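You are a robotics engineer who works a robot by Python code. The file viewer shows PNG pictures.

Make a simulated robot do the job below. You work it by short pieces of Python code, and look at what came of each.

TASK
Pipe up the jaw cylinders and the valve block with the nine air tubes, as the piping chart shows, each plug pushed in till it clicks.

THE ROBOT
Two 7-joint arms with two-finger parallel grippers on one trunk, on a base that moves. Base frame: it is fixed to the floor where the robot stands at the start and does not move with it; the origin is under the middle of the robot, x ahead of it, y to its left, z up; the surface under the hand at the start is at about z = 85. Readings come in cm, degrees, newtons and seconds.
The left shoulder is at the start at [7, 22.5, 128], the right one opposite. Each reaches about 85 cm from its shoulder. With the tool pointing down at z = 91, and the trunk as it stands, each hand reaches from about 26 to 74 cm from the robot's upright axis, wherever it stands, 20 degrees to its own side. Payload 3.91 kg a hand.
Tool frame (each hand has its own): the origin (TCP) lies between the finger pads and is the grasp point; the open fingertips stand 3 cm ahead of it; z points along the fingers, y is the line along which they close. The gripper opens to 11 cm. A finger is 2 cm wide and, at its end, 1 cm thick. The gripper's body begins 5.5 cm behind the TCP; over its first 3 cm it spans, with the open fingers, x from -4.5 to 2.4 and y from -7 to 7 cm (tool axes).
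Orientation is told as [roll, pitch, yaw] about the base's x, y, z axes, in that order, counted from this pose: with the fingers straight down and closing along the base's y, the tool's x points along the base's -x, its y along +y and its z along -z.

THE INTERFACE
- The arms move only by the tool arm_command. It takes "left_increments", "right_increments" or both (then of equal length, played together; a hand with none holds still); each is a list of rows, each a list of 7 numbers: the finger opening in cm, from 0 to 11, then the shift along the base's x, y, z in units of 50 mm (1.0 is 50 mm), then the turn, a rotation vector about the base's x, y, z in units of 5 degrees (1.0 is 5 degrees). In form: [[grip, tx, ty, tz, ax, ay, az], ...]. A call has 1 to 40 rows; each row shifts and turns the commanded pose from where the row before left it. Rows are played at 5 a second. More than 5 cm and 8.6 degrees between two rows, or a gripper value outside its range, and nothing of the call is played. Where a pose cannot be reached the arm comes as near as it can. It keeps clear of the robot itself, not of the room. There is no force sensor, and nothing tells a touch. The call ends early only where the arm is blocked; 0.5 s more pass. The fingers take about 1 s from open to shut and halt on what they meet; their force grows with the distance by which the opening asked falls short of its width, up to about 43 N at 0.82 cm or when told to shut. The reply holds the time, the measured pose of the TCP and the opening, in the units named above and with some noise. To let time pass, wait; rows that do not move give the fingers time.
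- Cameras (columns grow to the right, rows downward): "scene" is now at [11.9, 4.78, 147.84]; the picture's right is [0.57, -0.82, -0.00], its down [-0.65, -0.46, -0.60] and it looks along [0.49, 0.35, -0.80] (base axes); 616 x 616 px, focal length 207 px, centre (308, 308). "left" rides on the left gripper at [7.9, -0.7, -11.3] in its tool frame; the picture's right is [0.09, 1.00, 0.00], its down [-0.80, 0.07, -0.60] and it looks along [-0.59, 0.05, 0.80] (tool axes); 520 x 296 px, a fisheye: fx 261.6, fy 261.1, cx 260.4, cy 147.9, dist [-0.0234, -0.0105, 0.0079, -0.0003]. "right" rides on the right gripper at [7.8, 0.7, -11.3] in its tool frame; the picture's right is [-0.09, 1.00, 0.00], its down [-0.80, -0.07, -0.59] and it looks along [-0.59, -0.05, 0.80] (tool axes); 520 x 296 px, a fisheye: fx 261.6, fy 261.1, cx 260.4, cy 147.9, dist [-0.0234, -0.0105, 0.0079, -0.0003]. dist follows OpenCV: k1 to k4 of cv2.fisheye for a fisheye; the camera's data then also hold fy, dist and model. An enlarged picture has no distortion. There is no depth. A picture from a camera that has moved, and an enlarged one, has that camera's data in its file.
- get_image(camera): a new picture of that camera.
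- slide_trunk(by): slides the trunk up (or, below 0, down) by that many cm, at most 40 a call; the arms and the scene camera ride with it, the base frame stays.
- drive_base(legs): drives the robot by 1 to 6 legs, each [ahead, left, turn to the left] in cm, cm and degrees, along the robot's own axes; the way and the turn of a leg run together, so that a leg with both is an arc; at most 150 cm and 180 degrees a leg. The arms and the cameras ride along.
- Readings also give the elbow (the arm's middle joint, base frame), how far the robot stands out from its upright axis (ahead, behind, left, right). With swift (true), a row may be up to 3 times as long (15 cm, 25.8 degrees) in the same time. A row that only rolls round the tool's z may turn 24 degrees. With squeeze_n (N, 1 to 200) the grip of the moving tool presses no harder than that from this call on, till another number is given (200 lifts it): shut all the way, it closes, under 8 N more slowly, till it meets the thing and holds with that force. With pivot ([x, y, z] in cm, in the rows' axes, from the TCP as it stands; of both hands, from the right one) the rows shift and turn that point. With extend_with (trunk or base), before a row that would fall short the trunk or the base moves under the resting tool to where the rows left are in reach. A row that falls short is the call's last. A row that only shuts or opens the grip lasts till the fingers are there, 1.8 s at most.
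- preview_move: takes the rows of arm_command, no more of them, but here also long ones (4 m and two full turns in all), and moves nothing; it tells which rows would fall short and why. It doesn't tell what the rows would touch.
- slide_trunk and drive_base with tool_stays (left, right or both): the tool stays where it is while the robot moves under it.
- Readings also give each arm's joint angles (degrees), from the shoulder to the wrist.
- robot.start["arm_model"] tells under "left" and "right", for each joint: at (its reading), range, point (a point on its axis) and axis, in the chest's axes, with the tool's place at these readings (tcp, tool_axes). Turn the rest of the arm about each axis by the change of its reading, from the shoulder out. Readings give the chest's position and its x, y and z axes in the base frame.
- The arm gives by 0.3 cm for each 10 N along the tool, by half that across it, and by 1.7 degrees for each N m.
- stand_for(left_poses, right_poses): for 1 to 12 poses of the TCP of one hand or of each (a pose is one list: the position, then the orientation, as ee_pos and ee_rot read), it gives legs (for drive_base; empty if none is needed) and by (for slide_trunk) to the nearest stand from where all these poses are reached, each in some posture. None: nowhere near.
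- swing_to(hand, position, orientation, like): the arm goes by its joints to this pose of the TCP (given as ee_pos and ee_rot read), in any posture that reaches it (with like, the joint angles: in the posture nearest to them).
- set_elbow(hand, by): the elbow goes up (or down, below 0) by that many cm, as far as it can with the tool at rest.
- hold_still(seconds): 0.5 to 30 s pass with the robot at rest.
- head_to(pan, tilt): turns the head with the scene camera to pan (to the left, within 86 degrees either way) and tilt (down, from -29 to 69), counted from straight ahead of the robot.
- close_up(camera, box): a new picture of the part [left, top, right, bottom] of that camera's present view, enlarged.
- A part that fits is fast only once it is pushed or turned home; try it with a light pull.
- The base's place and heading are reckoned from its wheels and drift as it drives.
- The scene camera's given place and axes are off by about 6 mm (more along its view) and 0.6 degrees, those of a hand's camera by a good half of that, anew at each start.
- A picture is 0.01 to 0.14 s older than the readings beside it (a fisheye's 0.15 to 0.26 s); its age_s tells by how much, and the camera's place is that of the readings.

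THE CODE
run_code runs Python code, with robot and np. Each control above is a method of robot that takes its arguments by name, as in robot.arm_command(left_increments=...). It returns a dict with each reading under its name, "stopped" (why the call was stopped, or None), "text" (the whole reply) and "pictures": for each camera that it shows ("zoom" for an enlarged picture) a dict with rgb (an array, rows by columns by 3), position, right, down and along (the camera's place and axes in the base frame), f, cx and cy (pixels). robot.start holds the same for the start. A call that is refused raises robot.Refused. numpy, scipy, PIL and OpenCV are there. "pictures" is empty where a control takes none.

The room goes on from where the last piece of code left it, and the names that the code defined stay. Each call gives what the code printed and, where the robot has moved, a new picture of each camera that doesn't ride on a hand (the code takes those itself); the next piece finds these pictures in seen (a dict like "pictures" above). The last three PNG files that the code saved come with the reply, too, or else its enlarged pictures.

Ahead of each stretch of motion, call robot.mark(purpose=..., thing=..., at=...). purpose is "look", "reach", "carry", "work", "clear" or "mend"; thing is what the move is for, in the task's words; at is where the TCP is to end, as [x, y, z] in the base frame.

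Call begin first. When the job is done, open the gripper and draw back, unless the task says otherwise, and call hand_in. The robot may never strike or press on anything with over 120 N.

Request:
begin()

```text
The code runs in /workdir/runs/start0.
t: 0.0
left_ee_pos: [39.8, 42.73, 121.61]
left_ee_rot: [0.0, 0.2, 0.1]
left_opening: 11.0
left_joint angles: [-2.6, 130.3, 10.1, 104.7, -84.0, 40.2, 111.6]
left_elbow: [9.77, 45.45, 147.69]
right_ee_pos: [44.16, 4.71, 124.02]
right_ee_rot: [-0.1, 0.0, 0.2]
right_opening: 10.97
right_joint angles: [135.2, 1.1, -105.4, 82.1, -83.7, 46.4, 167.1]
right_elbow: [28.4, -21.18, 148.86]
trunk travel left (down, up): [-77.5, 16.5]
robot x, y, heading: [0.25, 0.24, 0.2]
stands out: [48.9, 26.5, 53.2, 28.3]
chest position: [0.46, 0.28, 128.02]
chest axes: [[1.0, 0.0, -0.0034], [0.0, 1.0, -0.002], [0.0034, 0.002, 1.0]]
head pan, tilt: [35.0, 52.6]
at 0 s; pictures: scene
```

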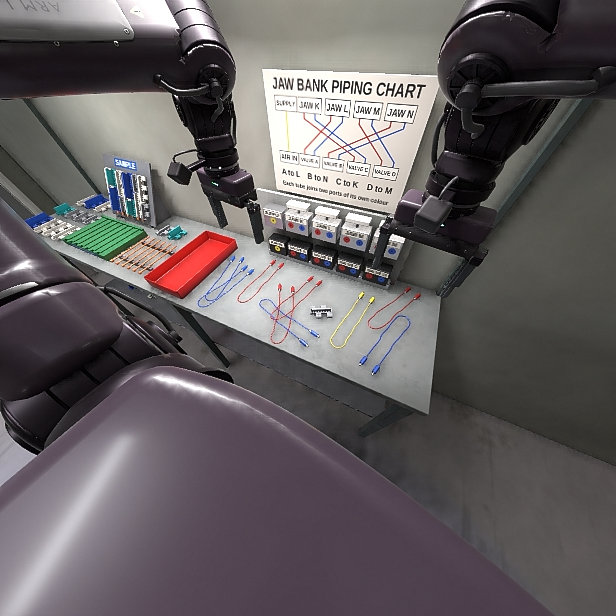

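```python
import numpy as np, cv2
from PIL import Image
print(robot.start.keys())
print(robot.start['arm_model'])
def save(p,name):
    Image.fromarray(p['rgb']).save(name)
r=robot.close_up(camera='scene',box=[250,60,440,220]); save(r['pictures']['zoom'],'a.png'); print(r['text'])
r=robot.close_up(camera='scene',box=[250,180,420,300]); save(r['pictures']['zoom'],'b.png')
r=robot.close_up(camera='scene',box=[180,230,440,400]); save(r['pictures']['zoom'],'c.png')
print({k:v for k,v in r['pictures']['zoom'].items() if k!='rgb'}, r['pictures']['zoom']['rgb'].shape)
```

```text
dict_keys(['stopped', 'text', 't', 'left_ee_pos', 'left_ee_rot', 'left_opening', 'left_joint angles', 'left_elbow', 'right_ee_pos', 'right_ee_rot', 'right_opening', 'right_joint angles', 'right_elbow', 'trunk travel left (down, up)', 'robot x, y, heading', 'stands out', 'chest position', 'chest axes', 'head pan, tilt', 'pictures', 'arm_model'])
{'left': {'at': [-2.58, 130.27, 10.08, 104.73, -83.98, 40.22, 111.61], 'range': [[-66.0, 170.0], [-23.0, 147.0], [-147.0, 147.0], [2.0, 144.0], [-84.0, 84.0], [-115.0, 115.0], [-172.0, 172.0]], 'point': [[6.56, 15.24, 0.07], [6.56, 22.24, 0.09], [6.8, 29.09, 5.91], [9.34, 44.86, 19.69], [36.97, 37.64, 18.84], [38.79, 42.16, 13.14], [38.82, 42.17, 7.64]], 'axis': [[0.0, -1.0, -0.002], [0.9991, 0.0001, -0.0415], [-0.0269, -0.7617, -0.6473], [0.1437, 0.6379, -0.7566], [-0.2775, -0.7079, -0.6495], [-0.9296, 0.3685, -0.0044], [-0.0059, -0.003, 1.0]], 'slides': [False, False, False, False, False, False, False], 'tcp': [38.9, 42.21, -5.86], 'tool_axes': [[-1.0, 0.0002, -0.0059], [0.0002, 1.0, 0.003], [0.0059, 0.003, -1.0]]}, 'right': {'at': [135.19, 1.15, -105.36, 82.08, -83.68, 46.45, 167.14], 'range': [[-66.0, 170.0], [-23.0, 147.0], [-147.0, 147.0], [2.0, 144.0], [-84.0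, 84.0], [-115.0, 115.0], [-172.0, 172.0]], 'point': [[6.56, -15.76, 0.01], [6.56, -22.76, 0.0], [12.88, -22.96, 6.4], [28.03, -21.48, 21.01], [37.82, 5.35, 20.45], [43.16, 4.18, 15.31], [43.19, 4.2, 9.81]], 'axis': [[0.0, -1.0, -0.002], [0.7119, 0.0014, -0.7023], [0.7021, -0.0215, 0.7117], [-0.6828, 0.2635, 0.6815], [0.6676, -0.1541, 0.7284], [0.22, 0.9755, 0.0048], [0.0062, 0.0035, -1.0]], 'slides': [False, False, False, False, False, False, False], 'tcp': [43.28, 4.24, -3.69], 'tool_axes': [[-1.0, -0.0026, -0.0062], [-0.0027, 1.0, 0.0035], [0.0062, 0.0035, -1.0]]}}
3.24 times; it has an f, cx and cy of its own
{'position': array([ 11.9 ,   4.78, 147.84]), 'right': array([ 5.739e-01, -8.189e-01, -3.000e-04]), 'down': array([-0.6525, -0.4571, -0.6044]), 'along': array([ 0.4948,  0.3471, -0.7967]), 'f': 490.8, 'cx': 303.3, 'cy': 291.4, 'age_s': 0.112} (616, 616, 3)
at 0 s; pictures: a.png, b.png, c.png
```

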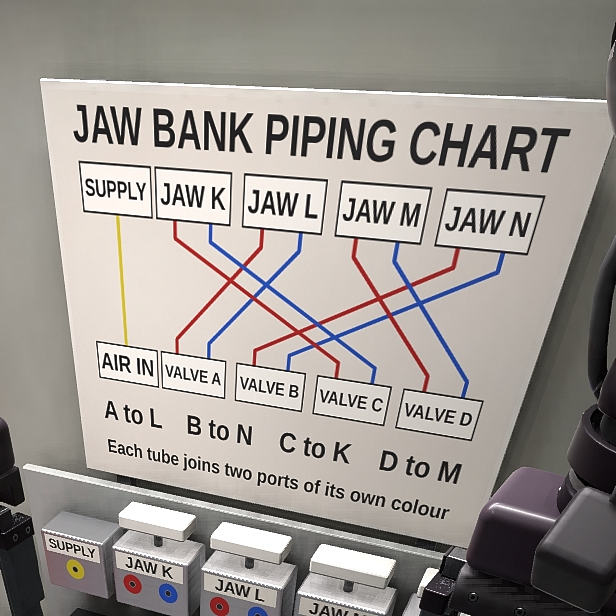

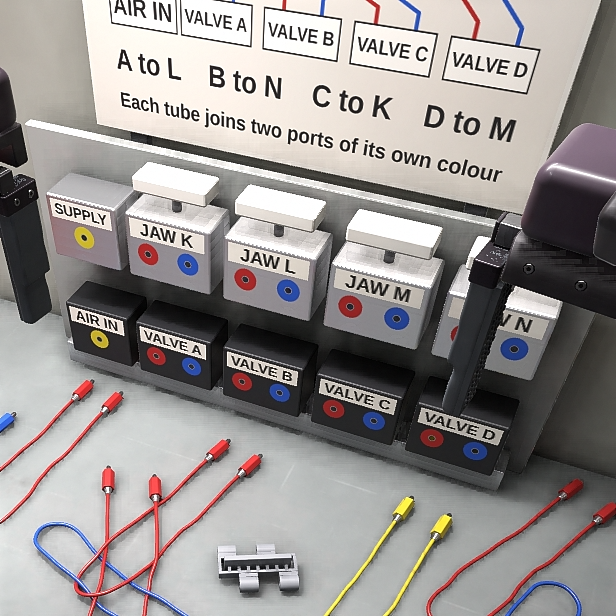

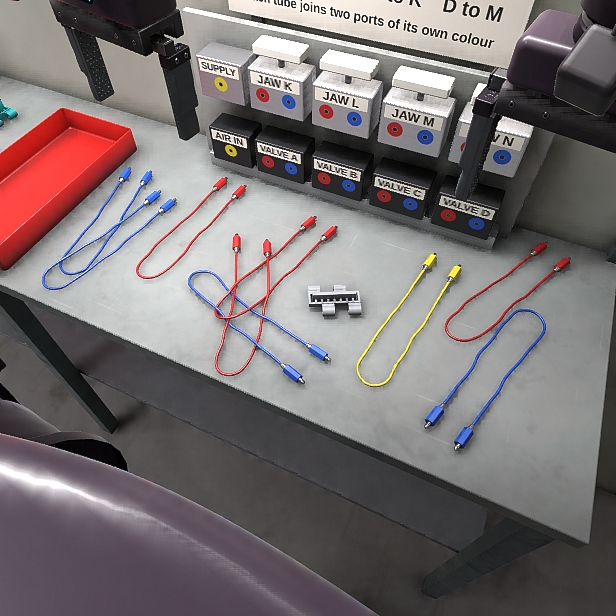

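```python
def cu(cam,box,name):
    r=robot.close_up(camera=cam,box=box); p=r['pictures']['zoom']; save(p,name); return p
z1=cu('scene',[190,240,295,345],'a.png')
z2=cu('scene',[245,260,350,365],'b.png')
z3=cu('scene',[325,275,430,380],'c.png')
```

```text
at 0 s; pictures: a.png, b.png, c.png
```

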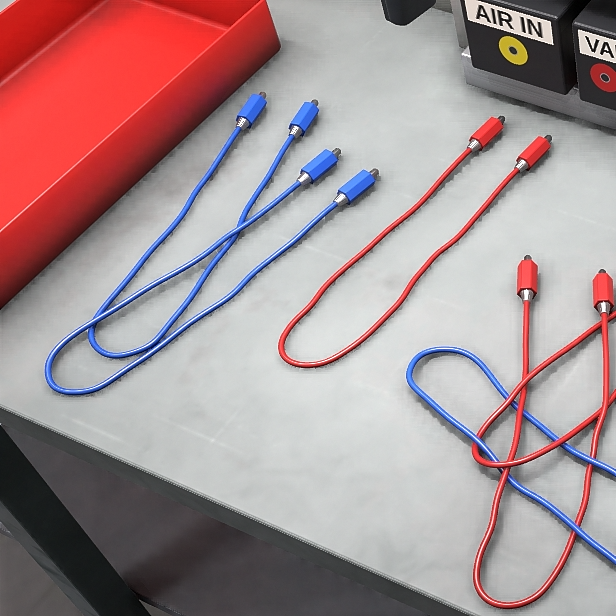

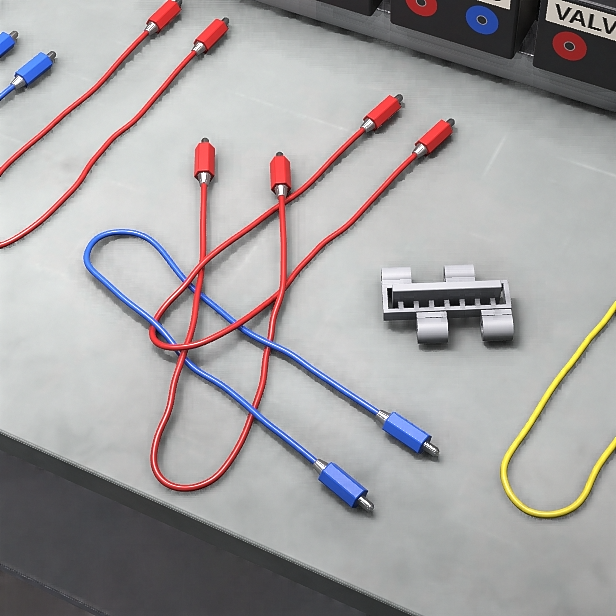

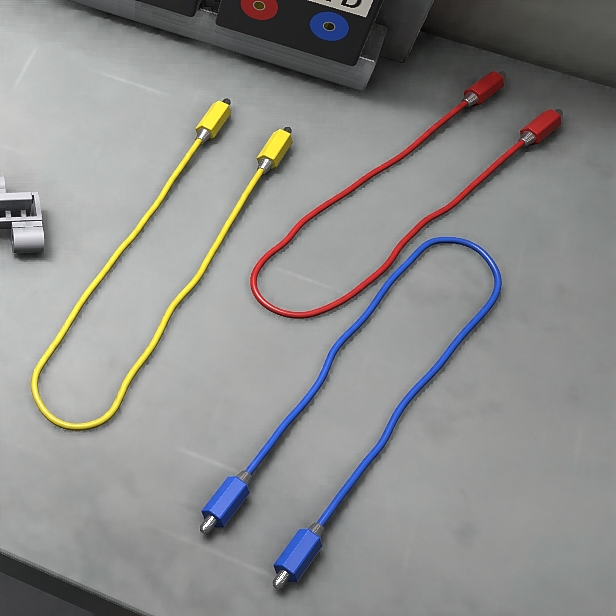

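```python
L0=robot.get_image(camera='left')['pictures']['left']; R0=robot.get_image(camera='right')['pictures']['right']
def up(p,name,s=2):
    Image.fromarray(p['rgb']).resize((p['rgb'].shape[1]*s,p['rgb'].shape[0]*s),Image.LANCZOS).save(name)
up(L0,'a.png');up(R0,'b.png')
for p in (L0,R0): print({k:v for k,v in p.items() if k!='rgb'})
```

```text
{'position': array([ 31.95,  42.06, 132.87]), 'right': array([-0.0873,  0.9961, -0.002 ]), 'down': array([0.801 , 0.0713, 0.5944]), 'along': array([ 0.5923,  0.0503, -0.8041]), 'f': 261.6, 'cx': 260.4, 'cy': 147.9, 'fy': 261.1, 'dist': array([-0.0234, -0.0105,  0.0079, -0.0003]), 'model': 'fisheye', 'age_s': 0.172}
{'position': array([ 36.37,   5.36, 135.31]), 'right': array([8.700e-02, 9.963e-01, 5.000e-04]), 'down': array([ 0.8023, -0.0703,  0.5928]), 'along': array([ 0.5906, -0.0512, -0.8054]), 'f': 261.6, 'cx': 260.4, 'cy': 147.9, 'fy': 261.1, 'dist': array([-0.0234, -0.0105,  0.0079, -0.0003]), 'model': 'fisheye', 'age_s': 0.227}
at 0 s; pictures: a.png, b.png
```

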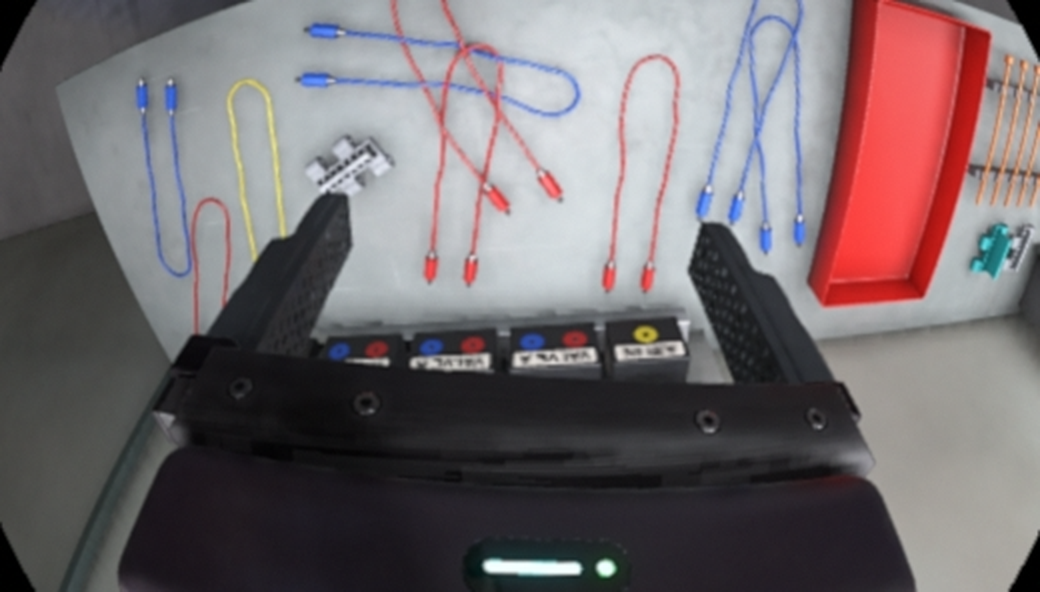

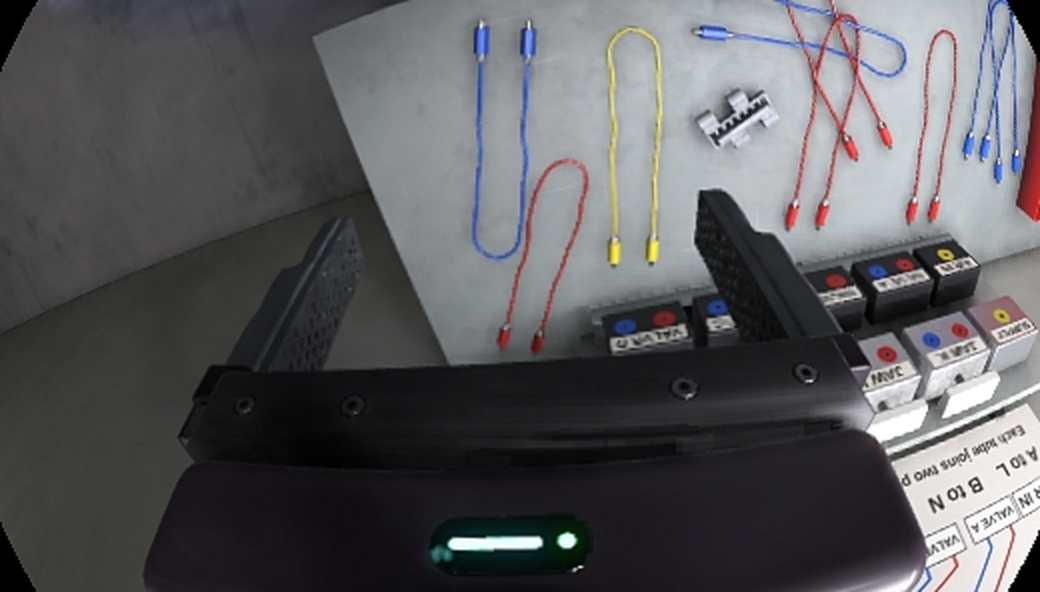

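```python
from scipy.spatial.transform import Rotation as Rot
def ray(p,u,v):
    if p.get('model')=='fisheye':
        K=np.array([[p['f'],0,p['cx']],[0,p['fy'],p['cy']],[0,0,1.]])
        x,y=cv2.fisheye.undistortPoints(np.array([[[u,v]]],float),K,np.array(p['dist'],float))[0,0]
    else:
        x,y=(u-p['cx'])/p['f'],(v-p['cy'])/p['f']
    d=np.array(p['along'])+x*np.array(p['right'])+y*np.array(p['down'])
    return np.array(p['position'],float),d/np.linalg.norm(d)
def proj(p,X):
    d=np.array(X,float)-p['position']; c=np.array([d@p['right'],d@p['down'],d@p['along']])
    if p.get('model')=='fisheye':
        r=np.hypot(c[0],c[1]); th=np.arctan2(r,c[2]); k=p['dist']
        td=th*(1+k[0]*th**2+k[1]*th**4+k[2]*th**6+k[3]*th**8)
        return np.array([p['cx']+p['f']*td*c[0]/max(r,1e-9),p['cy']+p['fy']*td*c[1]/max(r,1e-9)])
    return np.array([p['cx']+p['f']*c[0]/c[2],p['cy']+p['f']*c[1]/c[2]])
def onz(p,u,v,z):
    o,d=ray(p,u,v); return o+d*(z-o[2])/d[2]
def tri(rays):
    A=np.zeros((3,3));b=np.zeros(3)
    for o,d in rays:
        M=np.eye(3)-np.outer(d,d);A+=M;b+=M@o
    X=np.linalg.solve(A,b)
    return X,[round(float(np.linalg.norm(np.cross(X-o,d))),2) for o,d in rays]
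np.set_printoptions(precision=2,suppress=True,linewidth=160)
sA=cu('scene',[255,195,335,275],'a.png')
sB=cu('scene',[325,210,410,295],'b.png')
rA=cu('right',[290,100,520,230],'c.png')
for p in (sA,sB,rA): print({k:v for k,v in p.items() if k!='rgb'},p['rgb'].shape)
```

```text
{'position': array([ 11.9 ,   4.78, 147.84]), 'right': array([ 0.57, -0.82, -0.  ]), 'down': array([-0.65, -0.46, -0.6 ]), 'along': array([ 0.49,  0.35, -0.8 ]), 'f': 1595.0, 'cx': 408.1, 'cy': 870.1, 'age_s': 0.112} (616, 616, 3)
{'position': array([ 11.9 ,   4.78, 147.84]), 'right': array([ 0.57, -0.82, -0.  ]), 'down': array([-0.65, -0.46, -0.6 ]), 'along': array([ 0.49,  0.35, -0.8 ]), 'f': 1501.2, 'cx': -123.2, 'cy': 710.2, 'age_s': 0.112} (616, 616, 3)
{'position': array([ 36.37,   5.36, 135.31]), 'right': array([0.09, 1.  , 0.  ]), 'down': array([ 0.8 , -0.07,  0.59]), 'along': array([ 0.59, -0.05, -0.81]), 'f': 317.6, 'cx': -36.3, 'cy': 220.6, 'age_s': 0.227} (520, 520, 3)
at 0 s; pictures: a.png, b.png, c.png
```

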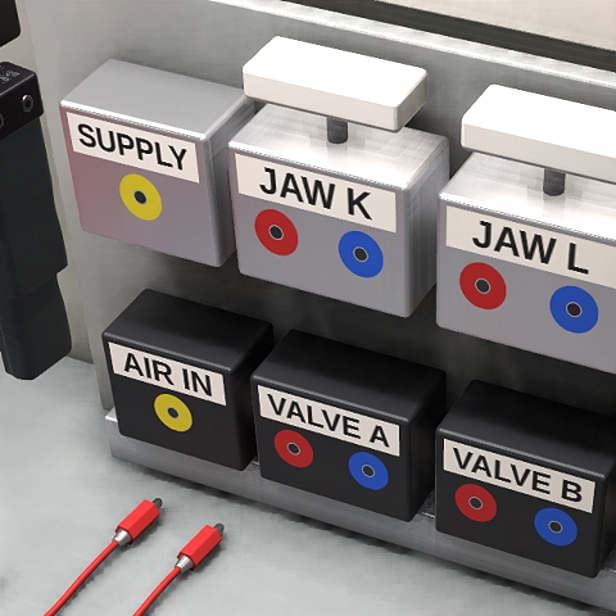

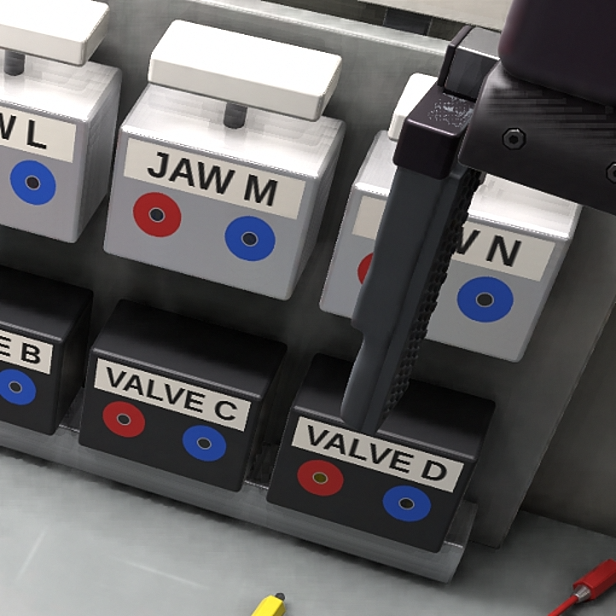

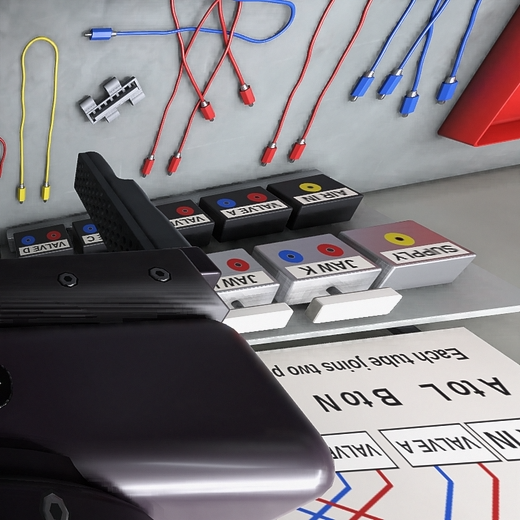

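```python
rA=cu('right',[400,115,520,195],'a.png')
rB=cu('right',[295,125,385,185],'b.png')
lA=cu('left',[155,120,355,200],'c.png')
```

```text
at 0 s; pictures: a.png, b.png, c.png
```

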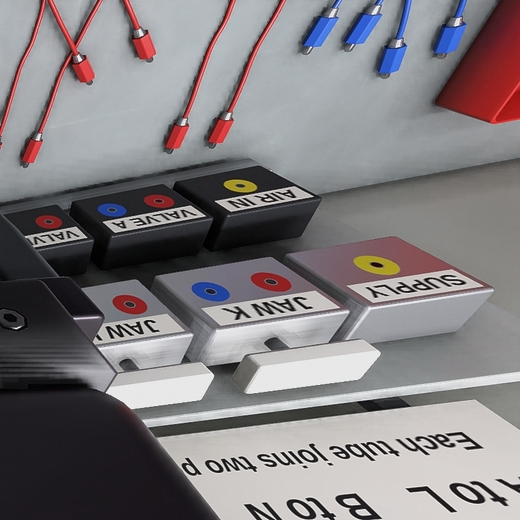

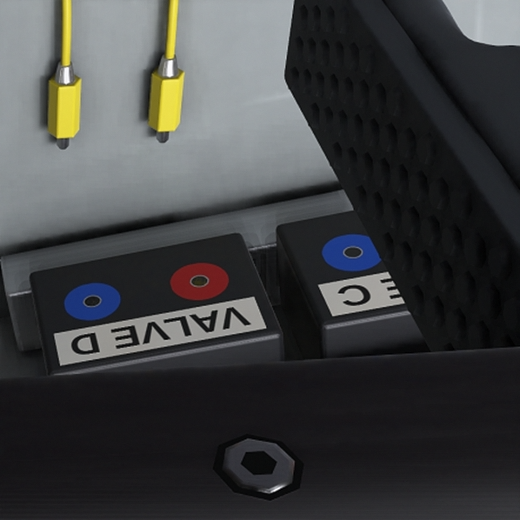

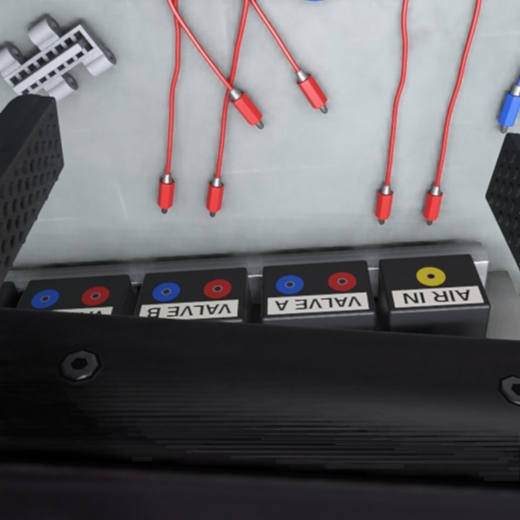

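```python
obs={
'SUP':[(sA,140,197),(rA,376,265)],
'Kr':[(sA,276,232),(rA,270.5,282)],
'Kb':[(sA,360.5,254),(rA,210.5,291)],
'Lr':[(sA,483,285.5),(rA,129.5,304)],
'AIR':[(sA,173,412.5),(rA,240,186),(lA,431,276)],
'Ar':[(sA,293.5,449),(rA,159,201),(lA,342.5,281.5)],
'Ab':[(sA,368.5,470.5),(rA,112,210),(lA,290,285)],
'Br':[(sA,475.5,502.5),(rA,48.5,221.5),(lA,217.5,289)],
'Bb':[(sA,555.5,526.5),(lA,166.5,292)],
'Cr':[(sB,124,419.5),(lA,95.5,296)],
'Cb':[(sB,204.5,443),(lA,45.5,299.5),(rB,352,252)],
'Dr':[(sB,320,478.5),(rB,199.5,282)],
'Db':[(sB,406.5,503.5),(rB,92,302)],
}
for k,o in obs.items():
    X,e=tri([ray(*a) for a in o]);print(k,X,e)
print('plugs')
for k,o in {'red':[(z1,502,119),(rA,168,151),(lA,382,222)],'red2':[(z1,548,138),(rA,211,146),(lA,430,223)],'yel':[(z3,227,101),(rB,162,140)],'yel2':[(z3,288,130),(rB,62,147)]}.items():
    X,e=tri([ray(*a) for a in o]);print(k,X,e)
```

```text
SUP [ 69.41  62.62 101.62] [0.01, 0.01]
Kr [ 70.87  54.55 101.57] [0.06, 0.06]
Kb [ 71.59  49.62 101.63] [0.12, 0.12]
Lr [ 72.84  42.9  101.56] [0.19, 0.19]
AIR [66.78 58.91 90.97] [0.64, 0.4, 0.28]
Ar [68.   51.24 91.06] [0.57, 0.37, 0.22]
Ab [68.77 46.67 91.11] [0.54, 0.37, 0.19]
Br [69.77 40.31 91.16] [0.51, 0.38, 0.15]
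Bb [69.74 35.82 91.96] [0.09, 0.09]
Cr [70.96 29.58 91.81] [0.05, 0.05]
Cb [72.44 24.92 91.13] [0.38, 0.06, 0.35]
Dr [74.39 18.88 90.2 ] [0.31, 0.31]
Db [74.04 14.04 91.4 ] [0.32, 0.32]
plugs
red [63.63 55.05 87.46] [2.86, 2.06, 0.87]
red2 [65.83 58.68 84.49] [1.98, 1.17, 0.86]
yel [70.18 18.01 85.11] [0.28, 0.28]
yel2 [69.88 13.47 85.47] [0.26, 0.26]
at 0 s; pictures: none, as the robot has not moved
```

```python
g1=cu('scene',[150,90,310,250],'a.png')
g2=cu('scene',[360,130,530,300],'b.png')
g3=cu('scene',[0,200,460,616],'c.png')
```

```text
at 0 s; pictures: a.png, b.png, c.png
```

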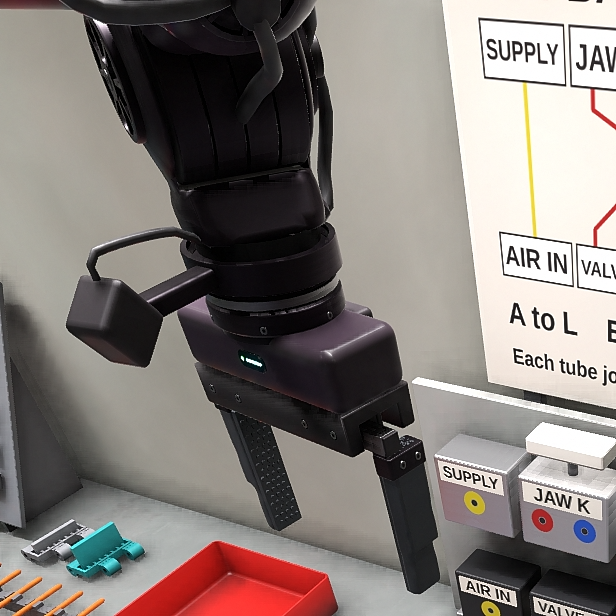

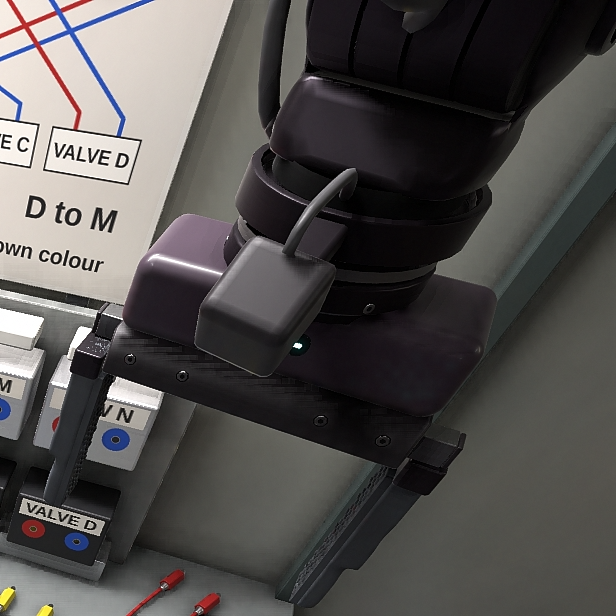

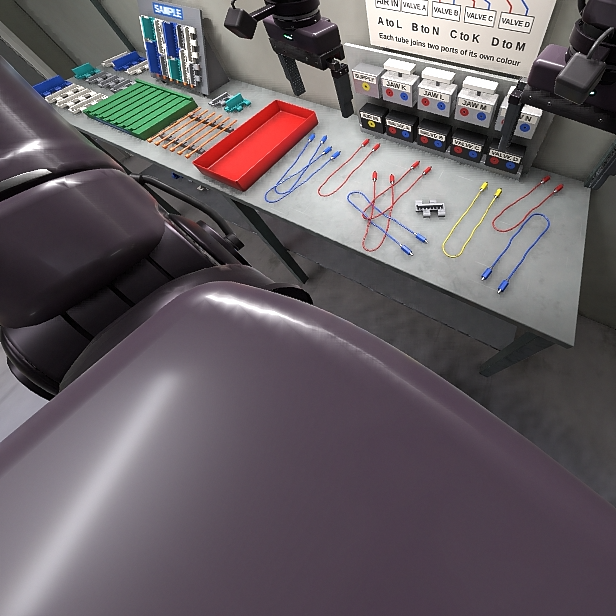

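```python
def projN(p,X):
    d=X-np.array(p['position']); c=np.stack([d@p['right'],d@p['down'],d@p['along']],-1)
    if p.get('model')=='fisheye':
        r=np.hypot(c[...,0],c[...,1])+1e-9; th=np.arctan2(r,c[...,2]); k=p['dist']
        td=th*(1+k[0]*th**2+k[1]*th**4+k[2]*th**6+k[3]*th**8)
        return np.stack([p['cx']+p['f']*td*c[...,0]/r,p['cy']+p['fy']*td*c[...,1]/r],-1)
    z=np.where(c[...,2]>1e-3,c[...,2],1e-3)
    return np.stack([p['cx']+p['f']*c[...,0]/z,p['cy']+p['f']*c[...,1]/z],-1)
def ortho(ps,z,xr,yr,s=12,name=None,grid=5):
    xs=np.arange(xr[1],xr[0],-1/s); ys=np.arange(yr[1],yr[0],-1/s)
    X=np.stack(np.broadcast_arrays(xs[:,None],ys[None,:],z),-1).astype(float)
    out=np.zeros(X.shape,np.uint8)
    for p in ps:
        uv=projN(p,X).astype(np.float32); h,w=p['rgb'].shape[:2]
        m=(uv[...,0]>=0)&(uv[...,0]<w-1)&(uv[...,1]>=0)&(uv[...,1]<h-1)
        im=cv2.remap(p['rgb'],uv[...,0],uv[...,1],cv2.INTER_CUBIC); out[m]=im[m]
    if grid:
        ov=out.copy()
        for x in range(int(np.ceil(xr[0]/grid))*grid,int(xr[1]),grid):
            r=int((xr[1]-x)*s); cv2.line(ov,(0,r),(out.shape[1],r),(0,0,0),1)
        for y in range(int(np.ceil(yr[0]/grid))*grid,int(yr[1]),grid):
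            c=int((yr[1]-y)*s); cv2.line(ov,(c,0),(c,out.shape[0]),(0,0,0),1)
        out=cv2.addWeighted(out,0.8,ov,0.2,0)
        for x in range(int(np.ceil(xr[0]/grid))*grid,int(xr[1]),grid): cv2.putText(out,str(x),(2,int((xr[1]-x)*s)-2),0,0.45,(0,255,0),1)
        for y in range(int(np.ceil(yr[0]/grid))*grid,int(yr[1]),grid): cv2.putText(out,str(y),(int((yr[1]-y)*s)+2,12),0,0.45,(0,255,0),1)
    if name: Image.fromarray(out).save(name)
    return out
zall=robot.close_up(camera='scene',box=[140,170,450,430])['pictures']['zoom']
ortho([zall,sA,sB,z1,z2,z3],85.3,(25,85),(-15,95),s=12,name='a.png');
S0=robot.start['pictures']['scene']
for uv in [(429,415),(441,293),(152,292),(30,237)]: print(onz(S0,*uv,85))
print(onz(g3,484,374,0),onz(g3,305,280,0))
```

```text
[ 39.83 -16.04  85.  ]
[87.88 -7.38 85.  ]
[21.36 88.53 85.  ]
[  6.37 175.78  85.  ]
[ 42.48 -13.56   0.  ] [26.09 87.41  0.  ]
at 0 s; pictures: a.png
```

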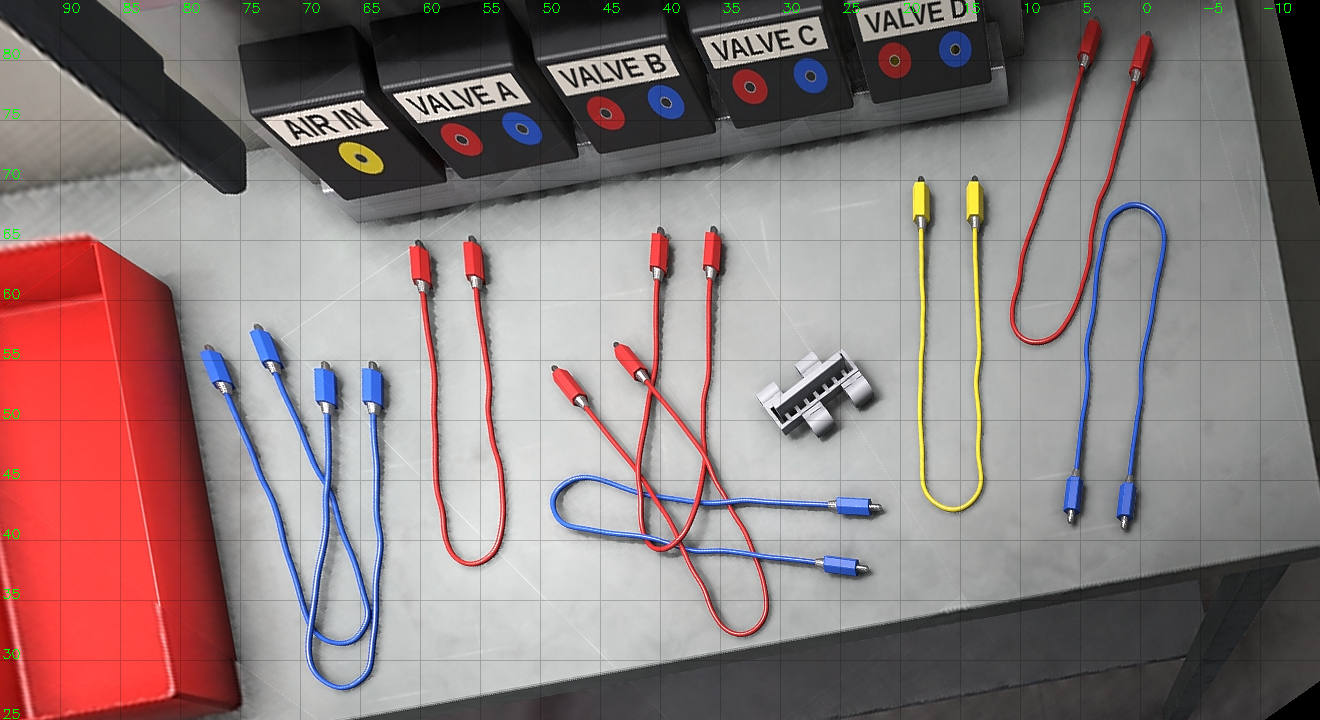

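```python
h1=cu('scene',[255,285,310,340],'a.png')
h2=cu('left',[190,0,270,60],'b.png')
h3=cu('right',[380,0,460,70],'c.png')
```

```text
at 0 s; pictures: a.png, b.png, c.png
```

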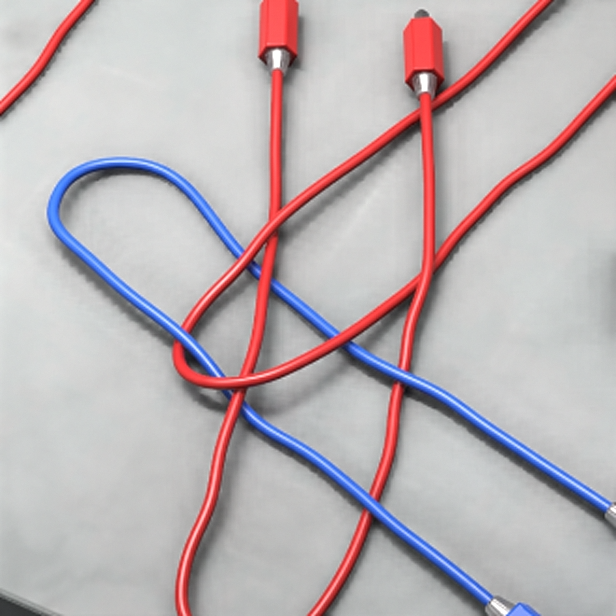

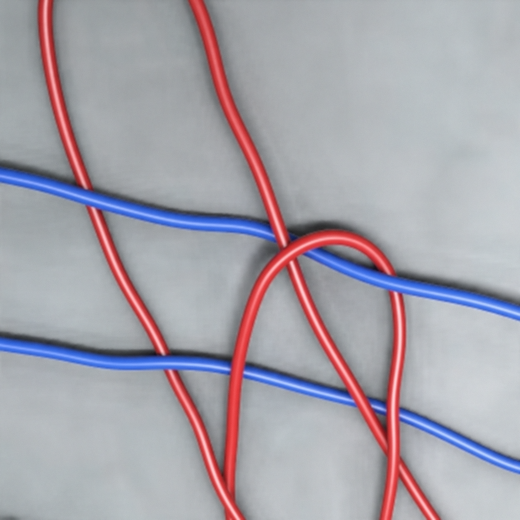

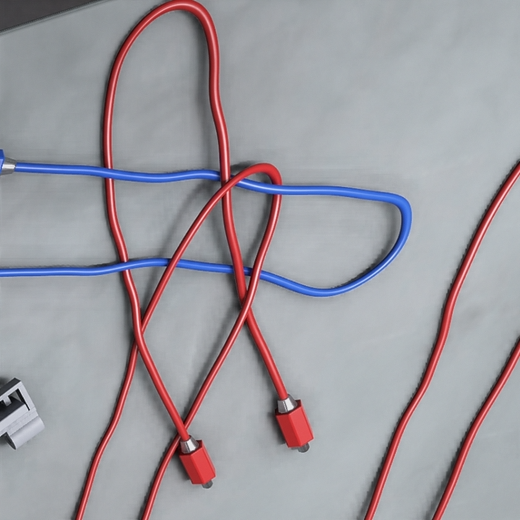

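```python
from scipy.optimize import least_squares
def fixcam(p,d):
    # d: shift (right,down,along) cm, rot (deg) in camera axes
    q=dict(p); A=np.stack([p['right'],p['down'],p['along']],1).astype(float)
    U_,_,Vt=np.linalg.svd(A);A=U_@Vt
    q['position']=np.array(p['position'])+A@d[:3]
    B=A@Rot.from_rotvec(np.radians(d[3:6])).as_matrix()
    q['right'],q['down'],q['along']=B[:,0],B[:,1],B[:,2]; return q
camof=lambda p: 'scene' if p['rgb'].shape[0]==616 else ('left' if p['position'][1]>25 else 'right')
ob=dict(obs)
ob.update({'Lb':[(sA,574,309),(sB,33,183)],
'p1':[(z1,502,118),(rA,211,147),(lA,430,224)],'p2':[(z1,549,137),(rA,168,152),(lA,382,223)],
'y1':[(z3,227,99),(rB,162,142)],'y2':[(z3,288,128),(rB,62,149)],
'p3':[(z2,401,96),(rA,24,166),(lA,213,216)],'p4':[(z2,452,120),(lA,164,213)],
'p5':[(z2,205,138),(rA,149,61),(lA,326,111)],'p6':[(z2,280,153),(rA,88,85),(lA,262,128)],
'b1':[(z1,263,93),(rA,441,58)],'b2':[(z1,315,100),(rA,385,77)],'b3':[(z1,340,150),(rA,346,51)],'b4':[(z1,378,171),(rA,305,54),(lA,502,132)],
'cK':[(sA,229,143),(rA,336,309)],'cK2':[(sA,404,192),(rA,214,331)],'cS':[(sA,61,102),(rA,493,288)],'cS2':[(sA,79,234),(rA,392,237)],
})
ob.pop('Lb')
keys=list(ob)
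X0=np.array([tri([ray(*a) for a in ob[k]])[0] for k in keys])
def res(x):
    D={'scene':x[:6],'left':x[6:12],'right':x[12:18]};X=x[18:].reshape(-1,3);r=[]
    for k,Xk in zip(keys,X):
        for p,u,v in ob[k]: r+=list((proj(fixcam(p,D[camof(p)]),Xk)-[u,v])/1.0)
    r+=list(x[:6]/[.35,.35,.5,.35,.35,.35])+list(x[6:18]/([.2]*3+[.25]*3+[.2]*3+[.25]*3))
    return np.array(r)
s=least_squares(res,np.r_[np.zeros(18),X0.ravel()],loss='soft_l1')
print(s.x[:18].reshape(3,6),np.sqrt(np.mean(s.fun**2)))
a=np.radians(10);TU=np.array([np.cos(a),np.sin(a),0]);TV=np.array([-np.sin(a),np.cos(a),0])
for k,X in zip(keys,s.x[18:].reshape(-1,3)): print(k,X,'uv',round(X@TU,2),round(X@TV,2))
cal0=s.x[:18].reshape(3,6)
```

```text
[[ 0.28  0.14  0.47  0.04  0.12  0.6 ]
 [ 0.05 -0.02  0.04  0.05  0.03  0.07]
 [ 0.01  0.03 -0.14 -0.04  0.02 -0.27]] 0.624843878610806
SUP [ 67.01  59.01 103.78] uv 76.24 46.48
Kr [ 68.36  51.39 103.75] uv 76.24 38.74
Kb [ 69.04  46.74 103.8 ] uv 76.1 34.04
Lr [ 70.16  40.39 103.77] uv 76.1 27.59
AIR [66.81 58.7  90.95] uv 75.98 46.21
Ar [68.1  51.12 90.9 ] uv 75.95 38.51
Ab [68.91 46.57 90.91] uv 75.95 33.9
Br [69.95 40.23 90.91] uv 75.87 27.47
Bb [70.78 35.71 90.83] uv 75.91 22.87
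Cr [71.88 29.35 90.78] uv 75.89 16.42
Cb [72.68 24.8  90.75] uv 75.88 11.81
Dr [73.87 18.5  90.63] uv 75.96 5.4
Db [74.48 13.89 90.81] uv 75.76 0.75
p1 [65.12 59.31 85.42] uv 74.43 47.1
p2 [65.42 54.87 85.41] uv 73.95 42.68
y1 [70.05 17.75 85.32] uv 72.07 5.32
y2 [70.25 13.34 85.03] uv 71.5 0.93
p3 [66.04 39.25 85.34] uv 71.86 27.19
p4 [65.95 34.82 85.53] uv 71.0 22.84
p5 [54.69 48.2  85.44] uv 62.23 37.97
p6 [56.75 43.12 85.23] uv 63.37 32.61
b1 [56.67 76.78 85.62] uv 69.14 65.77
b2 [58.26 72.6  85.69] uv 69.99 61.38
b3 [55.2  66.92 85.62] uv 65.98 56.32
b4 [55.15 63.01 85.61] uv 65.25 52.47
cK [ 70.08  55.41 106.27] uv 78.64 42.4
cK2 [ 70.05  44.85 107.15] uv 76.78 32.0
cS [ 66.37  62.81 107.8 ] uv 76.27 50.33
cS2 [ 66.69  63.58 100.41] uv 76.72 51.04
at 0 s; pictures: none, as the robot has not moved
```

```python
AM=robot.start['arm_model']
RD=np.array([[-1,0,0],[0,1,0],[0,0,-1.]])
def rpy2R(rpy): return Rot.from_euler('xyz',rpy,degrees=True).as_matrix()@RD
def R2rpy(R): return Rot.from_matrix(R@RD.T).as_euler('xyz',degrees=True)
def fk(h,q):
    m=AM[h];R=np.eye(3);t=np.zeros(3);pts=[]
    for i in range(7):
        ax=np.array(m['axis'][i]);ax=ax/np.linalg.norm(ax);p=np.array(m['point'][i]);pts.append(R@p+t)
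        Ri=Rot.from_rotvec(ax*np.radians(q[i]-m['at'][i])).as_matrix()
        t=R@(p-Ri@p)+t;R=R@Ri
    return R@np.array(m['tcp'])+t,R@np.array(m['tool_axes']).T,np.array(pts)
def ik(h,P,Rt,q0,w=0.02,qref=None):
    rg=np.array(AM[h]['range']);qref=q0 if qref is None else qref
    def f(q):
        p,R,_=fk(h,q);return np.r_[p-P,Rot.from_matrix(R@Rt.T).as_rotvec()*30,(q-qref)*w*0.1]
    s=least_squares(f,np.clip(q0,rg[:,0]+1,rg[:,1]-1),bounds=(rg[:,0],rg[:,1]),max_nfev=60)
    return s.x,np.linalg.norm(s.fun[:6])
def toolR(yaw,th,opt='B'):
    # plug points along yaw (deg), level; th = lean of the fingers from vertical toward the plug tip
    d=np.array([np.cos(np.radians(yaw)),np.sin(np.radians(yaw)),0]);up_=np.array([0,0,1.]);t=np.radians(th)
    z=np.sin(t)*d-np.cos(t)*up_;x=np.cos(t)*d+np.sin(t)*up_
    if opt=='A':x=-x
    return np.stack([x,np.cross(z,x),z],1)
for h in ('left','right'): print(h,fk(h,np.zeros(7))[2],fk(h,np.zeros(7))[0])
import time
t0=time.time();rng=np.random.default_rng(0)
for opt,th in (('A',30),('B',42)):
  for h,y in (('left',15),('left',-15),('right',-15)):
    rg=np.array(AM[h]['range']);sol=[]
    for i in range(14):
        q,e=ik(h,np.array([61,y,93-128.]),toolR(0,th,opt),rng.uniform(rg[:,0],rg[:,1])*0.8,qref=rg.mean(1))
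        if e<0.1 and not any(np.abs(q-s_).max()<10 for s_ in sol): sol.append(q)
    print(opt,h,y)
    for q in sol: print('   ',q.round(0),fk(h,q)[2][3].round(0))
print(time.time()-t0)
```

```text
left [[  6.56  15.24   0.07]
 [  6.56  22.24   0.09]
 [  6.59  22.26  -8.9 ]
 [  8.66  22.3  -29.9 ]
 [  6.76  22.35 -58.4 ]
 [  6.78  22.36 -65.9 ]
 [  6.81  22.37 -71.4 ]] [  6.86  22.4  -84.9 ]
right [[  6.56 -15.76   0.01]
 [  6.56 -22.76  -0.01]
 [  6.59 -22.75  -9.  ]
 [  8.67 -22.71 -30.  ]
 [  6.77 -22.66 -58.5 ]
 [  6.8  -22.65 -66.01]
 [  6.82 -22.64 -71.51]] [  6.88 -22.62 -85.01]
A left 15
    [ 37.  24. -33.  84. -63. -62.  93.] [ 25.  34. -21.]
    [ 18.   3. -13.  91.   0. -79.  13.] [ 18.  23. -28.]
    [ 18.  -2. -14.  90.  25. -78. -11.] [ 18.  21. -28.]
    [ 28.  16. -19.  86. -53. -72.  72.] [ 22.  30. -25.]
A left -15
    [ 41. -23. -45.  49.  24. -72.  26.] [ 26.   9. -19.]
A right -15
    [ 18.   4. -14.  91.  -5. -79.  19.] [ 18. -24. -28.]
    [ 24.  12. -16.  88. -42. -76.  58.] [ 20. -28. -26.]
    [ 34.  21. -28.  84. -61. -66.  87.] [ 24. -33. -22.]
    [ 22.   9. -14.  89. -33. -77.  48.] [ 20. -27. -27.]
B left 15
    [ 12. -23.   0.  94.  37. -56. 136.] [ 14.  11. -27.]
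    [ 53.  41. -70.  94. -40. -50. -74.] [ 26.  41. -13.]
B left -15
    [ 64. -11. -81.  51. -42. -58. -62.] [ 33.  15. -12.]
B right -15
    [ 12. -23.  -1.  94.  38. -56. 136.] [ 14. -11. -27.]
    [ 54.  41. -70.  93. -40. -51. -73.] [ 26. -41. -14.]
12.802005767822266
at 0 s; pictures: none, as the robot has not moved
```

```python
def rod(ax,a):
    K=np.array([[0,-ax[2],ax[1]],[ax[2],0,-ax[0]],[-ax[1],ax[0],0]]);return np.eye(3)+np.sin(a)*K+(1-np.cos(a))*K@K
MD={h:dict(ax=np.array(AM[h]['axis'])/np.linalg.norm(AM[h]['axis'],axis=1)[:,None],p=np.array(AM[h]['point']),at=np.array(AM[h]['at']),rg=np.array(AM[h]['range']),tcp=np.array(AM[h]['tcp']),T=np.array(AM[h]['tool_axes']).T) for h in AM}
def fkj(h,q):
    m=MD[h];R=np.eye(3);t=np.zeros(3);P=np.zeros((7,3));A=np.zeros((7,3))
    for i in range(7):
        P[i]=R@m['p'][i]+t;A[i]=R@m['ax'][i]
        Ri=rod(m['ax'][i],np.radians(q[i]-m['at'][i]));t=R@(m['p'][i]-Ri@m['p'][i])+t;R=R@Ri
    p=R@m['tcp']+t
    return p,R@m['T'],P,np.vstack([np.cross(A,p-P).T,A.T*30])
def ik2(h,P,Rt,q,it=60,k=0.15):
    m=MD[h];q=np.array(q,float);mid=m['rg'].mean(1);half=(m['rg'][:,1]-m['rg'][:,0])/2
    for n in range(it):
        p,R,_,J=fkj(h,q);e=np.r_[P-p,cv2.Rodrigues(Rt@R.T)[0].ravel()*30]
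        z=(q-mid)/half;g=-k*z**5*(n<it-8)
        free=np.ones(7)
        for _ in range(2):
            Jf=J*free;Jp=Jf.T@np.linalg.inv(Jf@Jf.T+2.0*np.eye(6));dq=Jp@e+(np.eye(7)-Jp@Jf)@(g*free)
            bad=((q>=m['rg'][:,1]-.01)&(dq>0))|((q<=m['rg'][:,0]+.01)&(dq<0))
            if not bad.any():break
            free=free*~bad
        dq*=min(1,0.35/np.abs(dq).max());q=np.clip(q+np.degrees(dq),m['rg'][:,0],m['rg'][:,1])
    p,R,Pp,_=fkj(h,q);return q,np.linalg.norm(np.r_[P-p,cv2.Rodrigues(Rt@R.T)[0].ravel()*30]),Pp
G=np.array([-0.17,0,2.98])
QN=np.array([25,15,-20,88,-30,-75,30.])
tg={'AIR':(74.6,46.3,90.9,0),'Ab':(74.6,34,90.9,0),'Bb':(74.6,23,90.9,0),'Cb':(74.6,12,90.9,0),'Db':(74.6,1,90.9,0),
'SUP':(74.6,46.3,103.8,0),'Lb':(74.6,23,103.8,0),'Mb':(74.6,12,103.8,0),'Nb':(74.6,1,103.8,0),'SUPpre':(62,46.3,108,0),'Lbpre':(62,23,108,0),'Nbpre':(62,1,108,0),
'blue1':(67,65,85.5,10),'blue2':(63,52,85.5,-8),'red3':(60,37,85.5,30),'red2':(70,23,85.5,-12),'yel':(70,1,85.5,-10),'red4':(79,-14,85.5,-25),'blue3':(46,15.5,85.5,-105),'blue4':(44,-2,85.5,165)}
def test(u0,v0,zc,names=None,starts=None):
  for k,(u,v,z,yw) in tg.items():
    if names and k not in names: continue
    R=toolR(yw,30,'A');P=np.array([u-u0,v-v0,z-zc])-R@G;o=''
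    for h in ('left','right'):
        q,e,Pp=ik2(h,P,R,QN)
        o+=f"{h[0]} e={e:4.1f} {q.round(0).astype(int)} ".ljust(50)
    print(k.ljust(7),o)
for st in [(14,23,128),(18,23,135)]:
    print(st);test(*st)
```

```text
(14, 23, 128)
AIR     l e= 0.0 [ 15   7   4  95 -42 -78  39]            r e= 3.7 [ 55 -23 -58  40 -34 -69  94]            
Ab      l e= 0.0 [ 20   8 -20  93 -26 -80  47]            r e= 0.0 [ 40  -9 -50  66 -12 -79  62]            
Bb      l e= 0.0 [ 29   3 -37  84 -15 -81  53]            r e= 0.0 [ 30   3 -38  84 -15 -82  53]            
Cb      l e= 0.0 [ 40  -8 -49  67 -12 -79  62]            r e= 0.0 [ 20   8 -21  93 -26 -80  47]            
Db      l e= 1.6 [ 51 -23 -56  43 -18 -72  76]            r e= 0.0 [ 16   8   0  95 -40 -78  41]            
SUP     l e= 0.0 [  24   -3    7  106  -16 -100    8]     r e= 3.9 [ 54 -23 -46  57 -32 -86  82]            
Lb      l e= 0.0 [ 34  -4 -30  93  -8 -99  38]            r e= 0.0 [ 35  -4 -31  92  -8 -99  39]            
Mb      l e= 0.0 [ 44 -14 -41  76  -6 -96  49]            r e= 0.0 [  27   -1  -15  102  -11 -100   26]     
Nb      l e= 2.7 [ 54 -23 -44  57 -31 -87  79]            r e= 0.0 [  24   -3    3  106  -15 -100   11]     
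SUPpre  l e= 0.0 [  11    5   -2  133   11 -114   -6]     r e= 1.9 [  46  -23  -61   80   11 -106   54]     
Lbpre   l e= 0.3 [  28    2  -41  118    0 -115   41]     r e= 0.4 [  28    2  -42  118    0 -115   42]     
Nbpre   l e= 0.4 [  49  -23  -64   78   26 -109   41]     r e= 0.0 [  11    6   -5  133   10 -114   -2]     
blue1   l e= 0.0 [  3  14  28  95 -51 -66  37]            r e=17.1 [ 44 -23 -70  49 -29 -68  93]            
blue2   l e= 0.0 [ -5  11  19 108 -63 -64  43]            r e= 5.6 [ 37 -23 -73  55   7 -79  75]            
red3    l e= 0.0 [ 13  31 -51 112   7 -91  75]            r e= 0.0 [ 23   3 -57  90 -23 -73  53]            
red2    l e= 0.0 [ 21   9 -38  90 -22 -72  50]            r e= 0.0 [ 28   7 -53  85   2 -83  62]            
yel     l e= 0.0 [ 44 -20 -62  47 -15 -67  69]            r e= 0.0 [  6  18 -13 100 -23 -74  50]            
red4    l e=17.2 [ 50 -23 -51  33 -24 -56  60]            r e= 0.0 [ 23  21  -4  75 -21 -68  48]            
blue3   l e= 4.9 [-11 -23  -6  99 -84 -85 -17]            r e= 7.2 [   7   18  -55  105   11 -115  147]     
blue4   l e= 8.8 [ 70 -23 -95  52 -84   9 -28]            r e= 0.0 [  86   53 -117  102  -75   18  -29]     
(18, 23, 135)
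AIR     l e= 0.0 [  6  17  -5  96 -35 -66  45]            r e= 3.0 [ 44 -23 -63  42  -9 -69  75]            
Ab      l e= 0.0 [ 14  16 -29  94 -19 -71  50]            r e= 0.0 [ 35  -5 -59  67  -6 -74  64]            
Bb      l e= 0.0 [ 24   9 -47  85  -8 -74  56]            r e= 0.0 [ 25   9 -48  85  -8 -75  56]            
Cb      l e= 0.0 [ 35  -5 -58  68  -6 -74  64]            r e= 0.0 [ 14  16 -30  94 -18 -72  50]            
Db      l e= 0.9 [ 47 -23 -66  40 -16 -66  83]            r e= 0.0 [  6  18  -9  97 -33 -67  46]            
SUP     l e= 0.0 [ 11  -4  10 110 -28 -92  17]            r e= 1.7 [ 49 -23 -55  56 -20 -83  78]            
Lb      l e= 0.0 [ 25   2 -35  98 -13 -93  49]            r e= 0.0 [ 26   2 -36  97 -13 -93  49]            
Mb      l e= 0.0 [ 36  -8 -48  82  -8 -92  56]            r e= 0.0 [ 15   4 -17 107 -21 -92  38]            
Nb      l e= 0.4 [ 48 -23 -53  56 -19 -85  76]            r e= 0.0 [ 11  -3   6 111 -26 -92  20]            
SUPpre  l e= 0.0 [  -8    3   -1  139   11 -101   -7]     r e= 0.0 [  40  -22  -67   79    5 -103   64]     
Lbpre   l e= 0.0 [  18    9  -46  123   -6 -108   53]     r e= 0.0 [  19    9  -47  122   -6 -108   53]     
Nbpre   l e= 0.0 [  39  -19  -67   83    5 -105   64]     r e= 0.0 [  -8    4   -4  139    5 -101    0]     
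blue1   l e= 0.0 [-10  23  18  93 -40 -51  42]            r e=15.6 [ 43 -23 -84  46 -24 -58  99]            
blue2   l e= 0.0 [-19  24   6 107 -40 -49  40]            r e= 5.7 [ 36 -23 -82  50  -9 -75  97]            
red3    l e= 0.0 [ 14  36 -66 107  21 -83  77]            r e= 0.0 [ 22   7 -69  87  -8 -65  51]            
red2    l e= 0.0 [ 18  15 -49  88 -10 -64  50]            r e= 0.0 [ 24  10 -62  82   9 -76  64]            
yel     l e= 0.0 [ 39 -20 -70  44  -8 -61  70]            r e= 0.0 [  0  26 -23  99 -13 -64  53]            
red4    l e=13.6 [ 52 -23 -78  31 -27 -39  82]            r e= 0.0 [ 14  24  -9  75 -18 -59  51]            
blue3   l e= 0.0 [ 28  25 -67 100 -63 -30  29]            r e= 2.4 [   8   15  -62   97   13 -115  151]     
blue4   l e= 8.9 [ 54 -23 -89  47 -84  -9 -34]            r e= 0.0 [  67   54 -108   99  -72    7  -32]
at 0 s; pictures: none, as the robot has not moved
```

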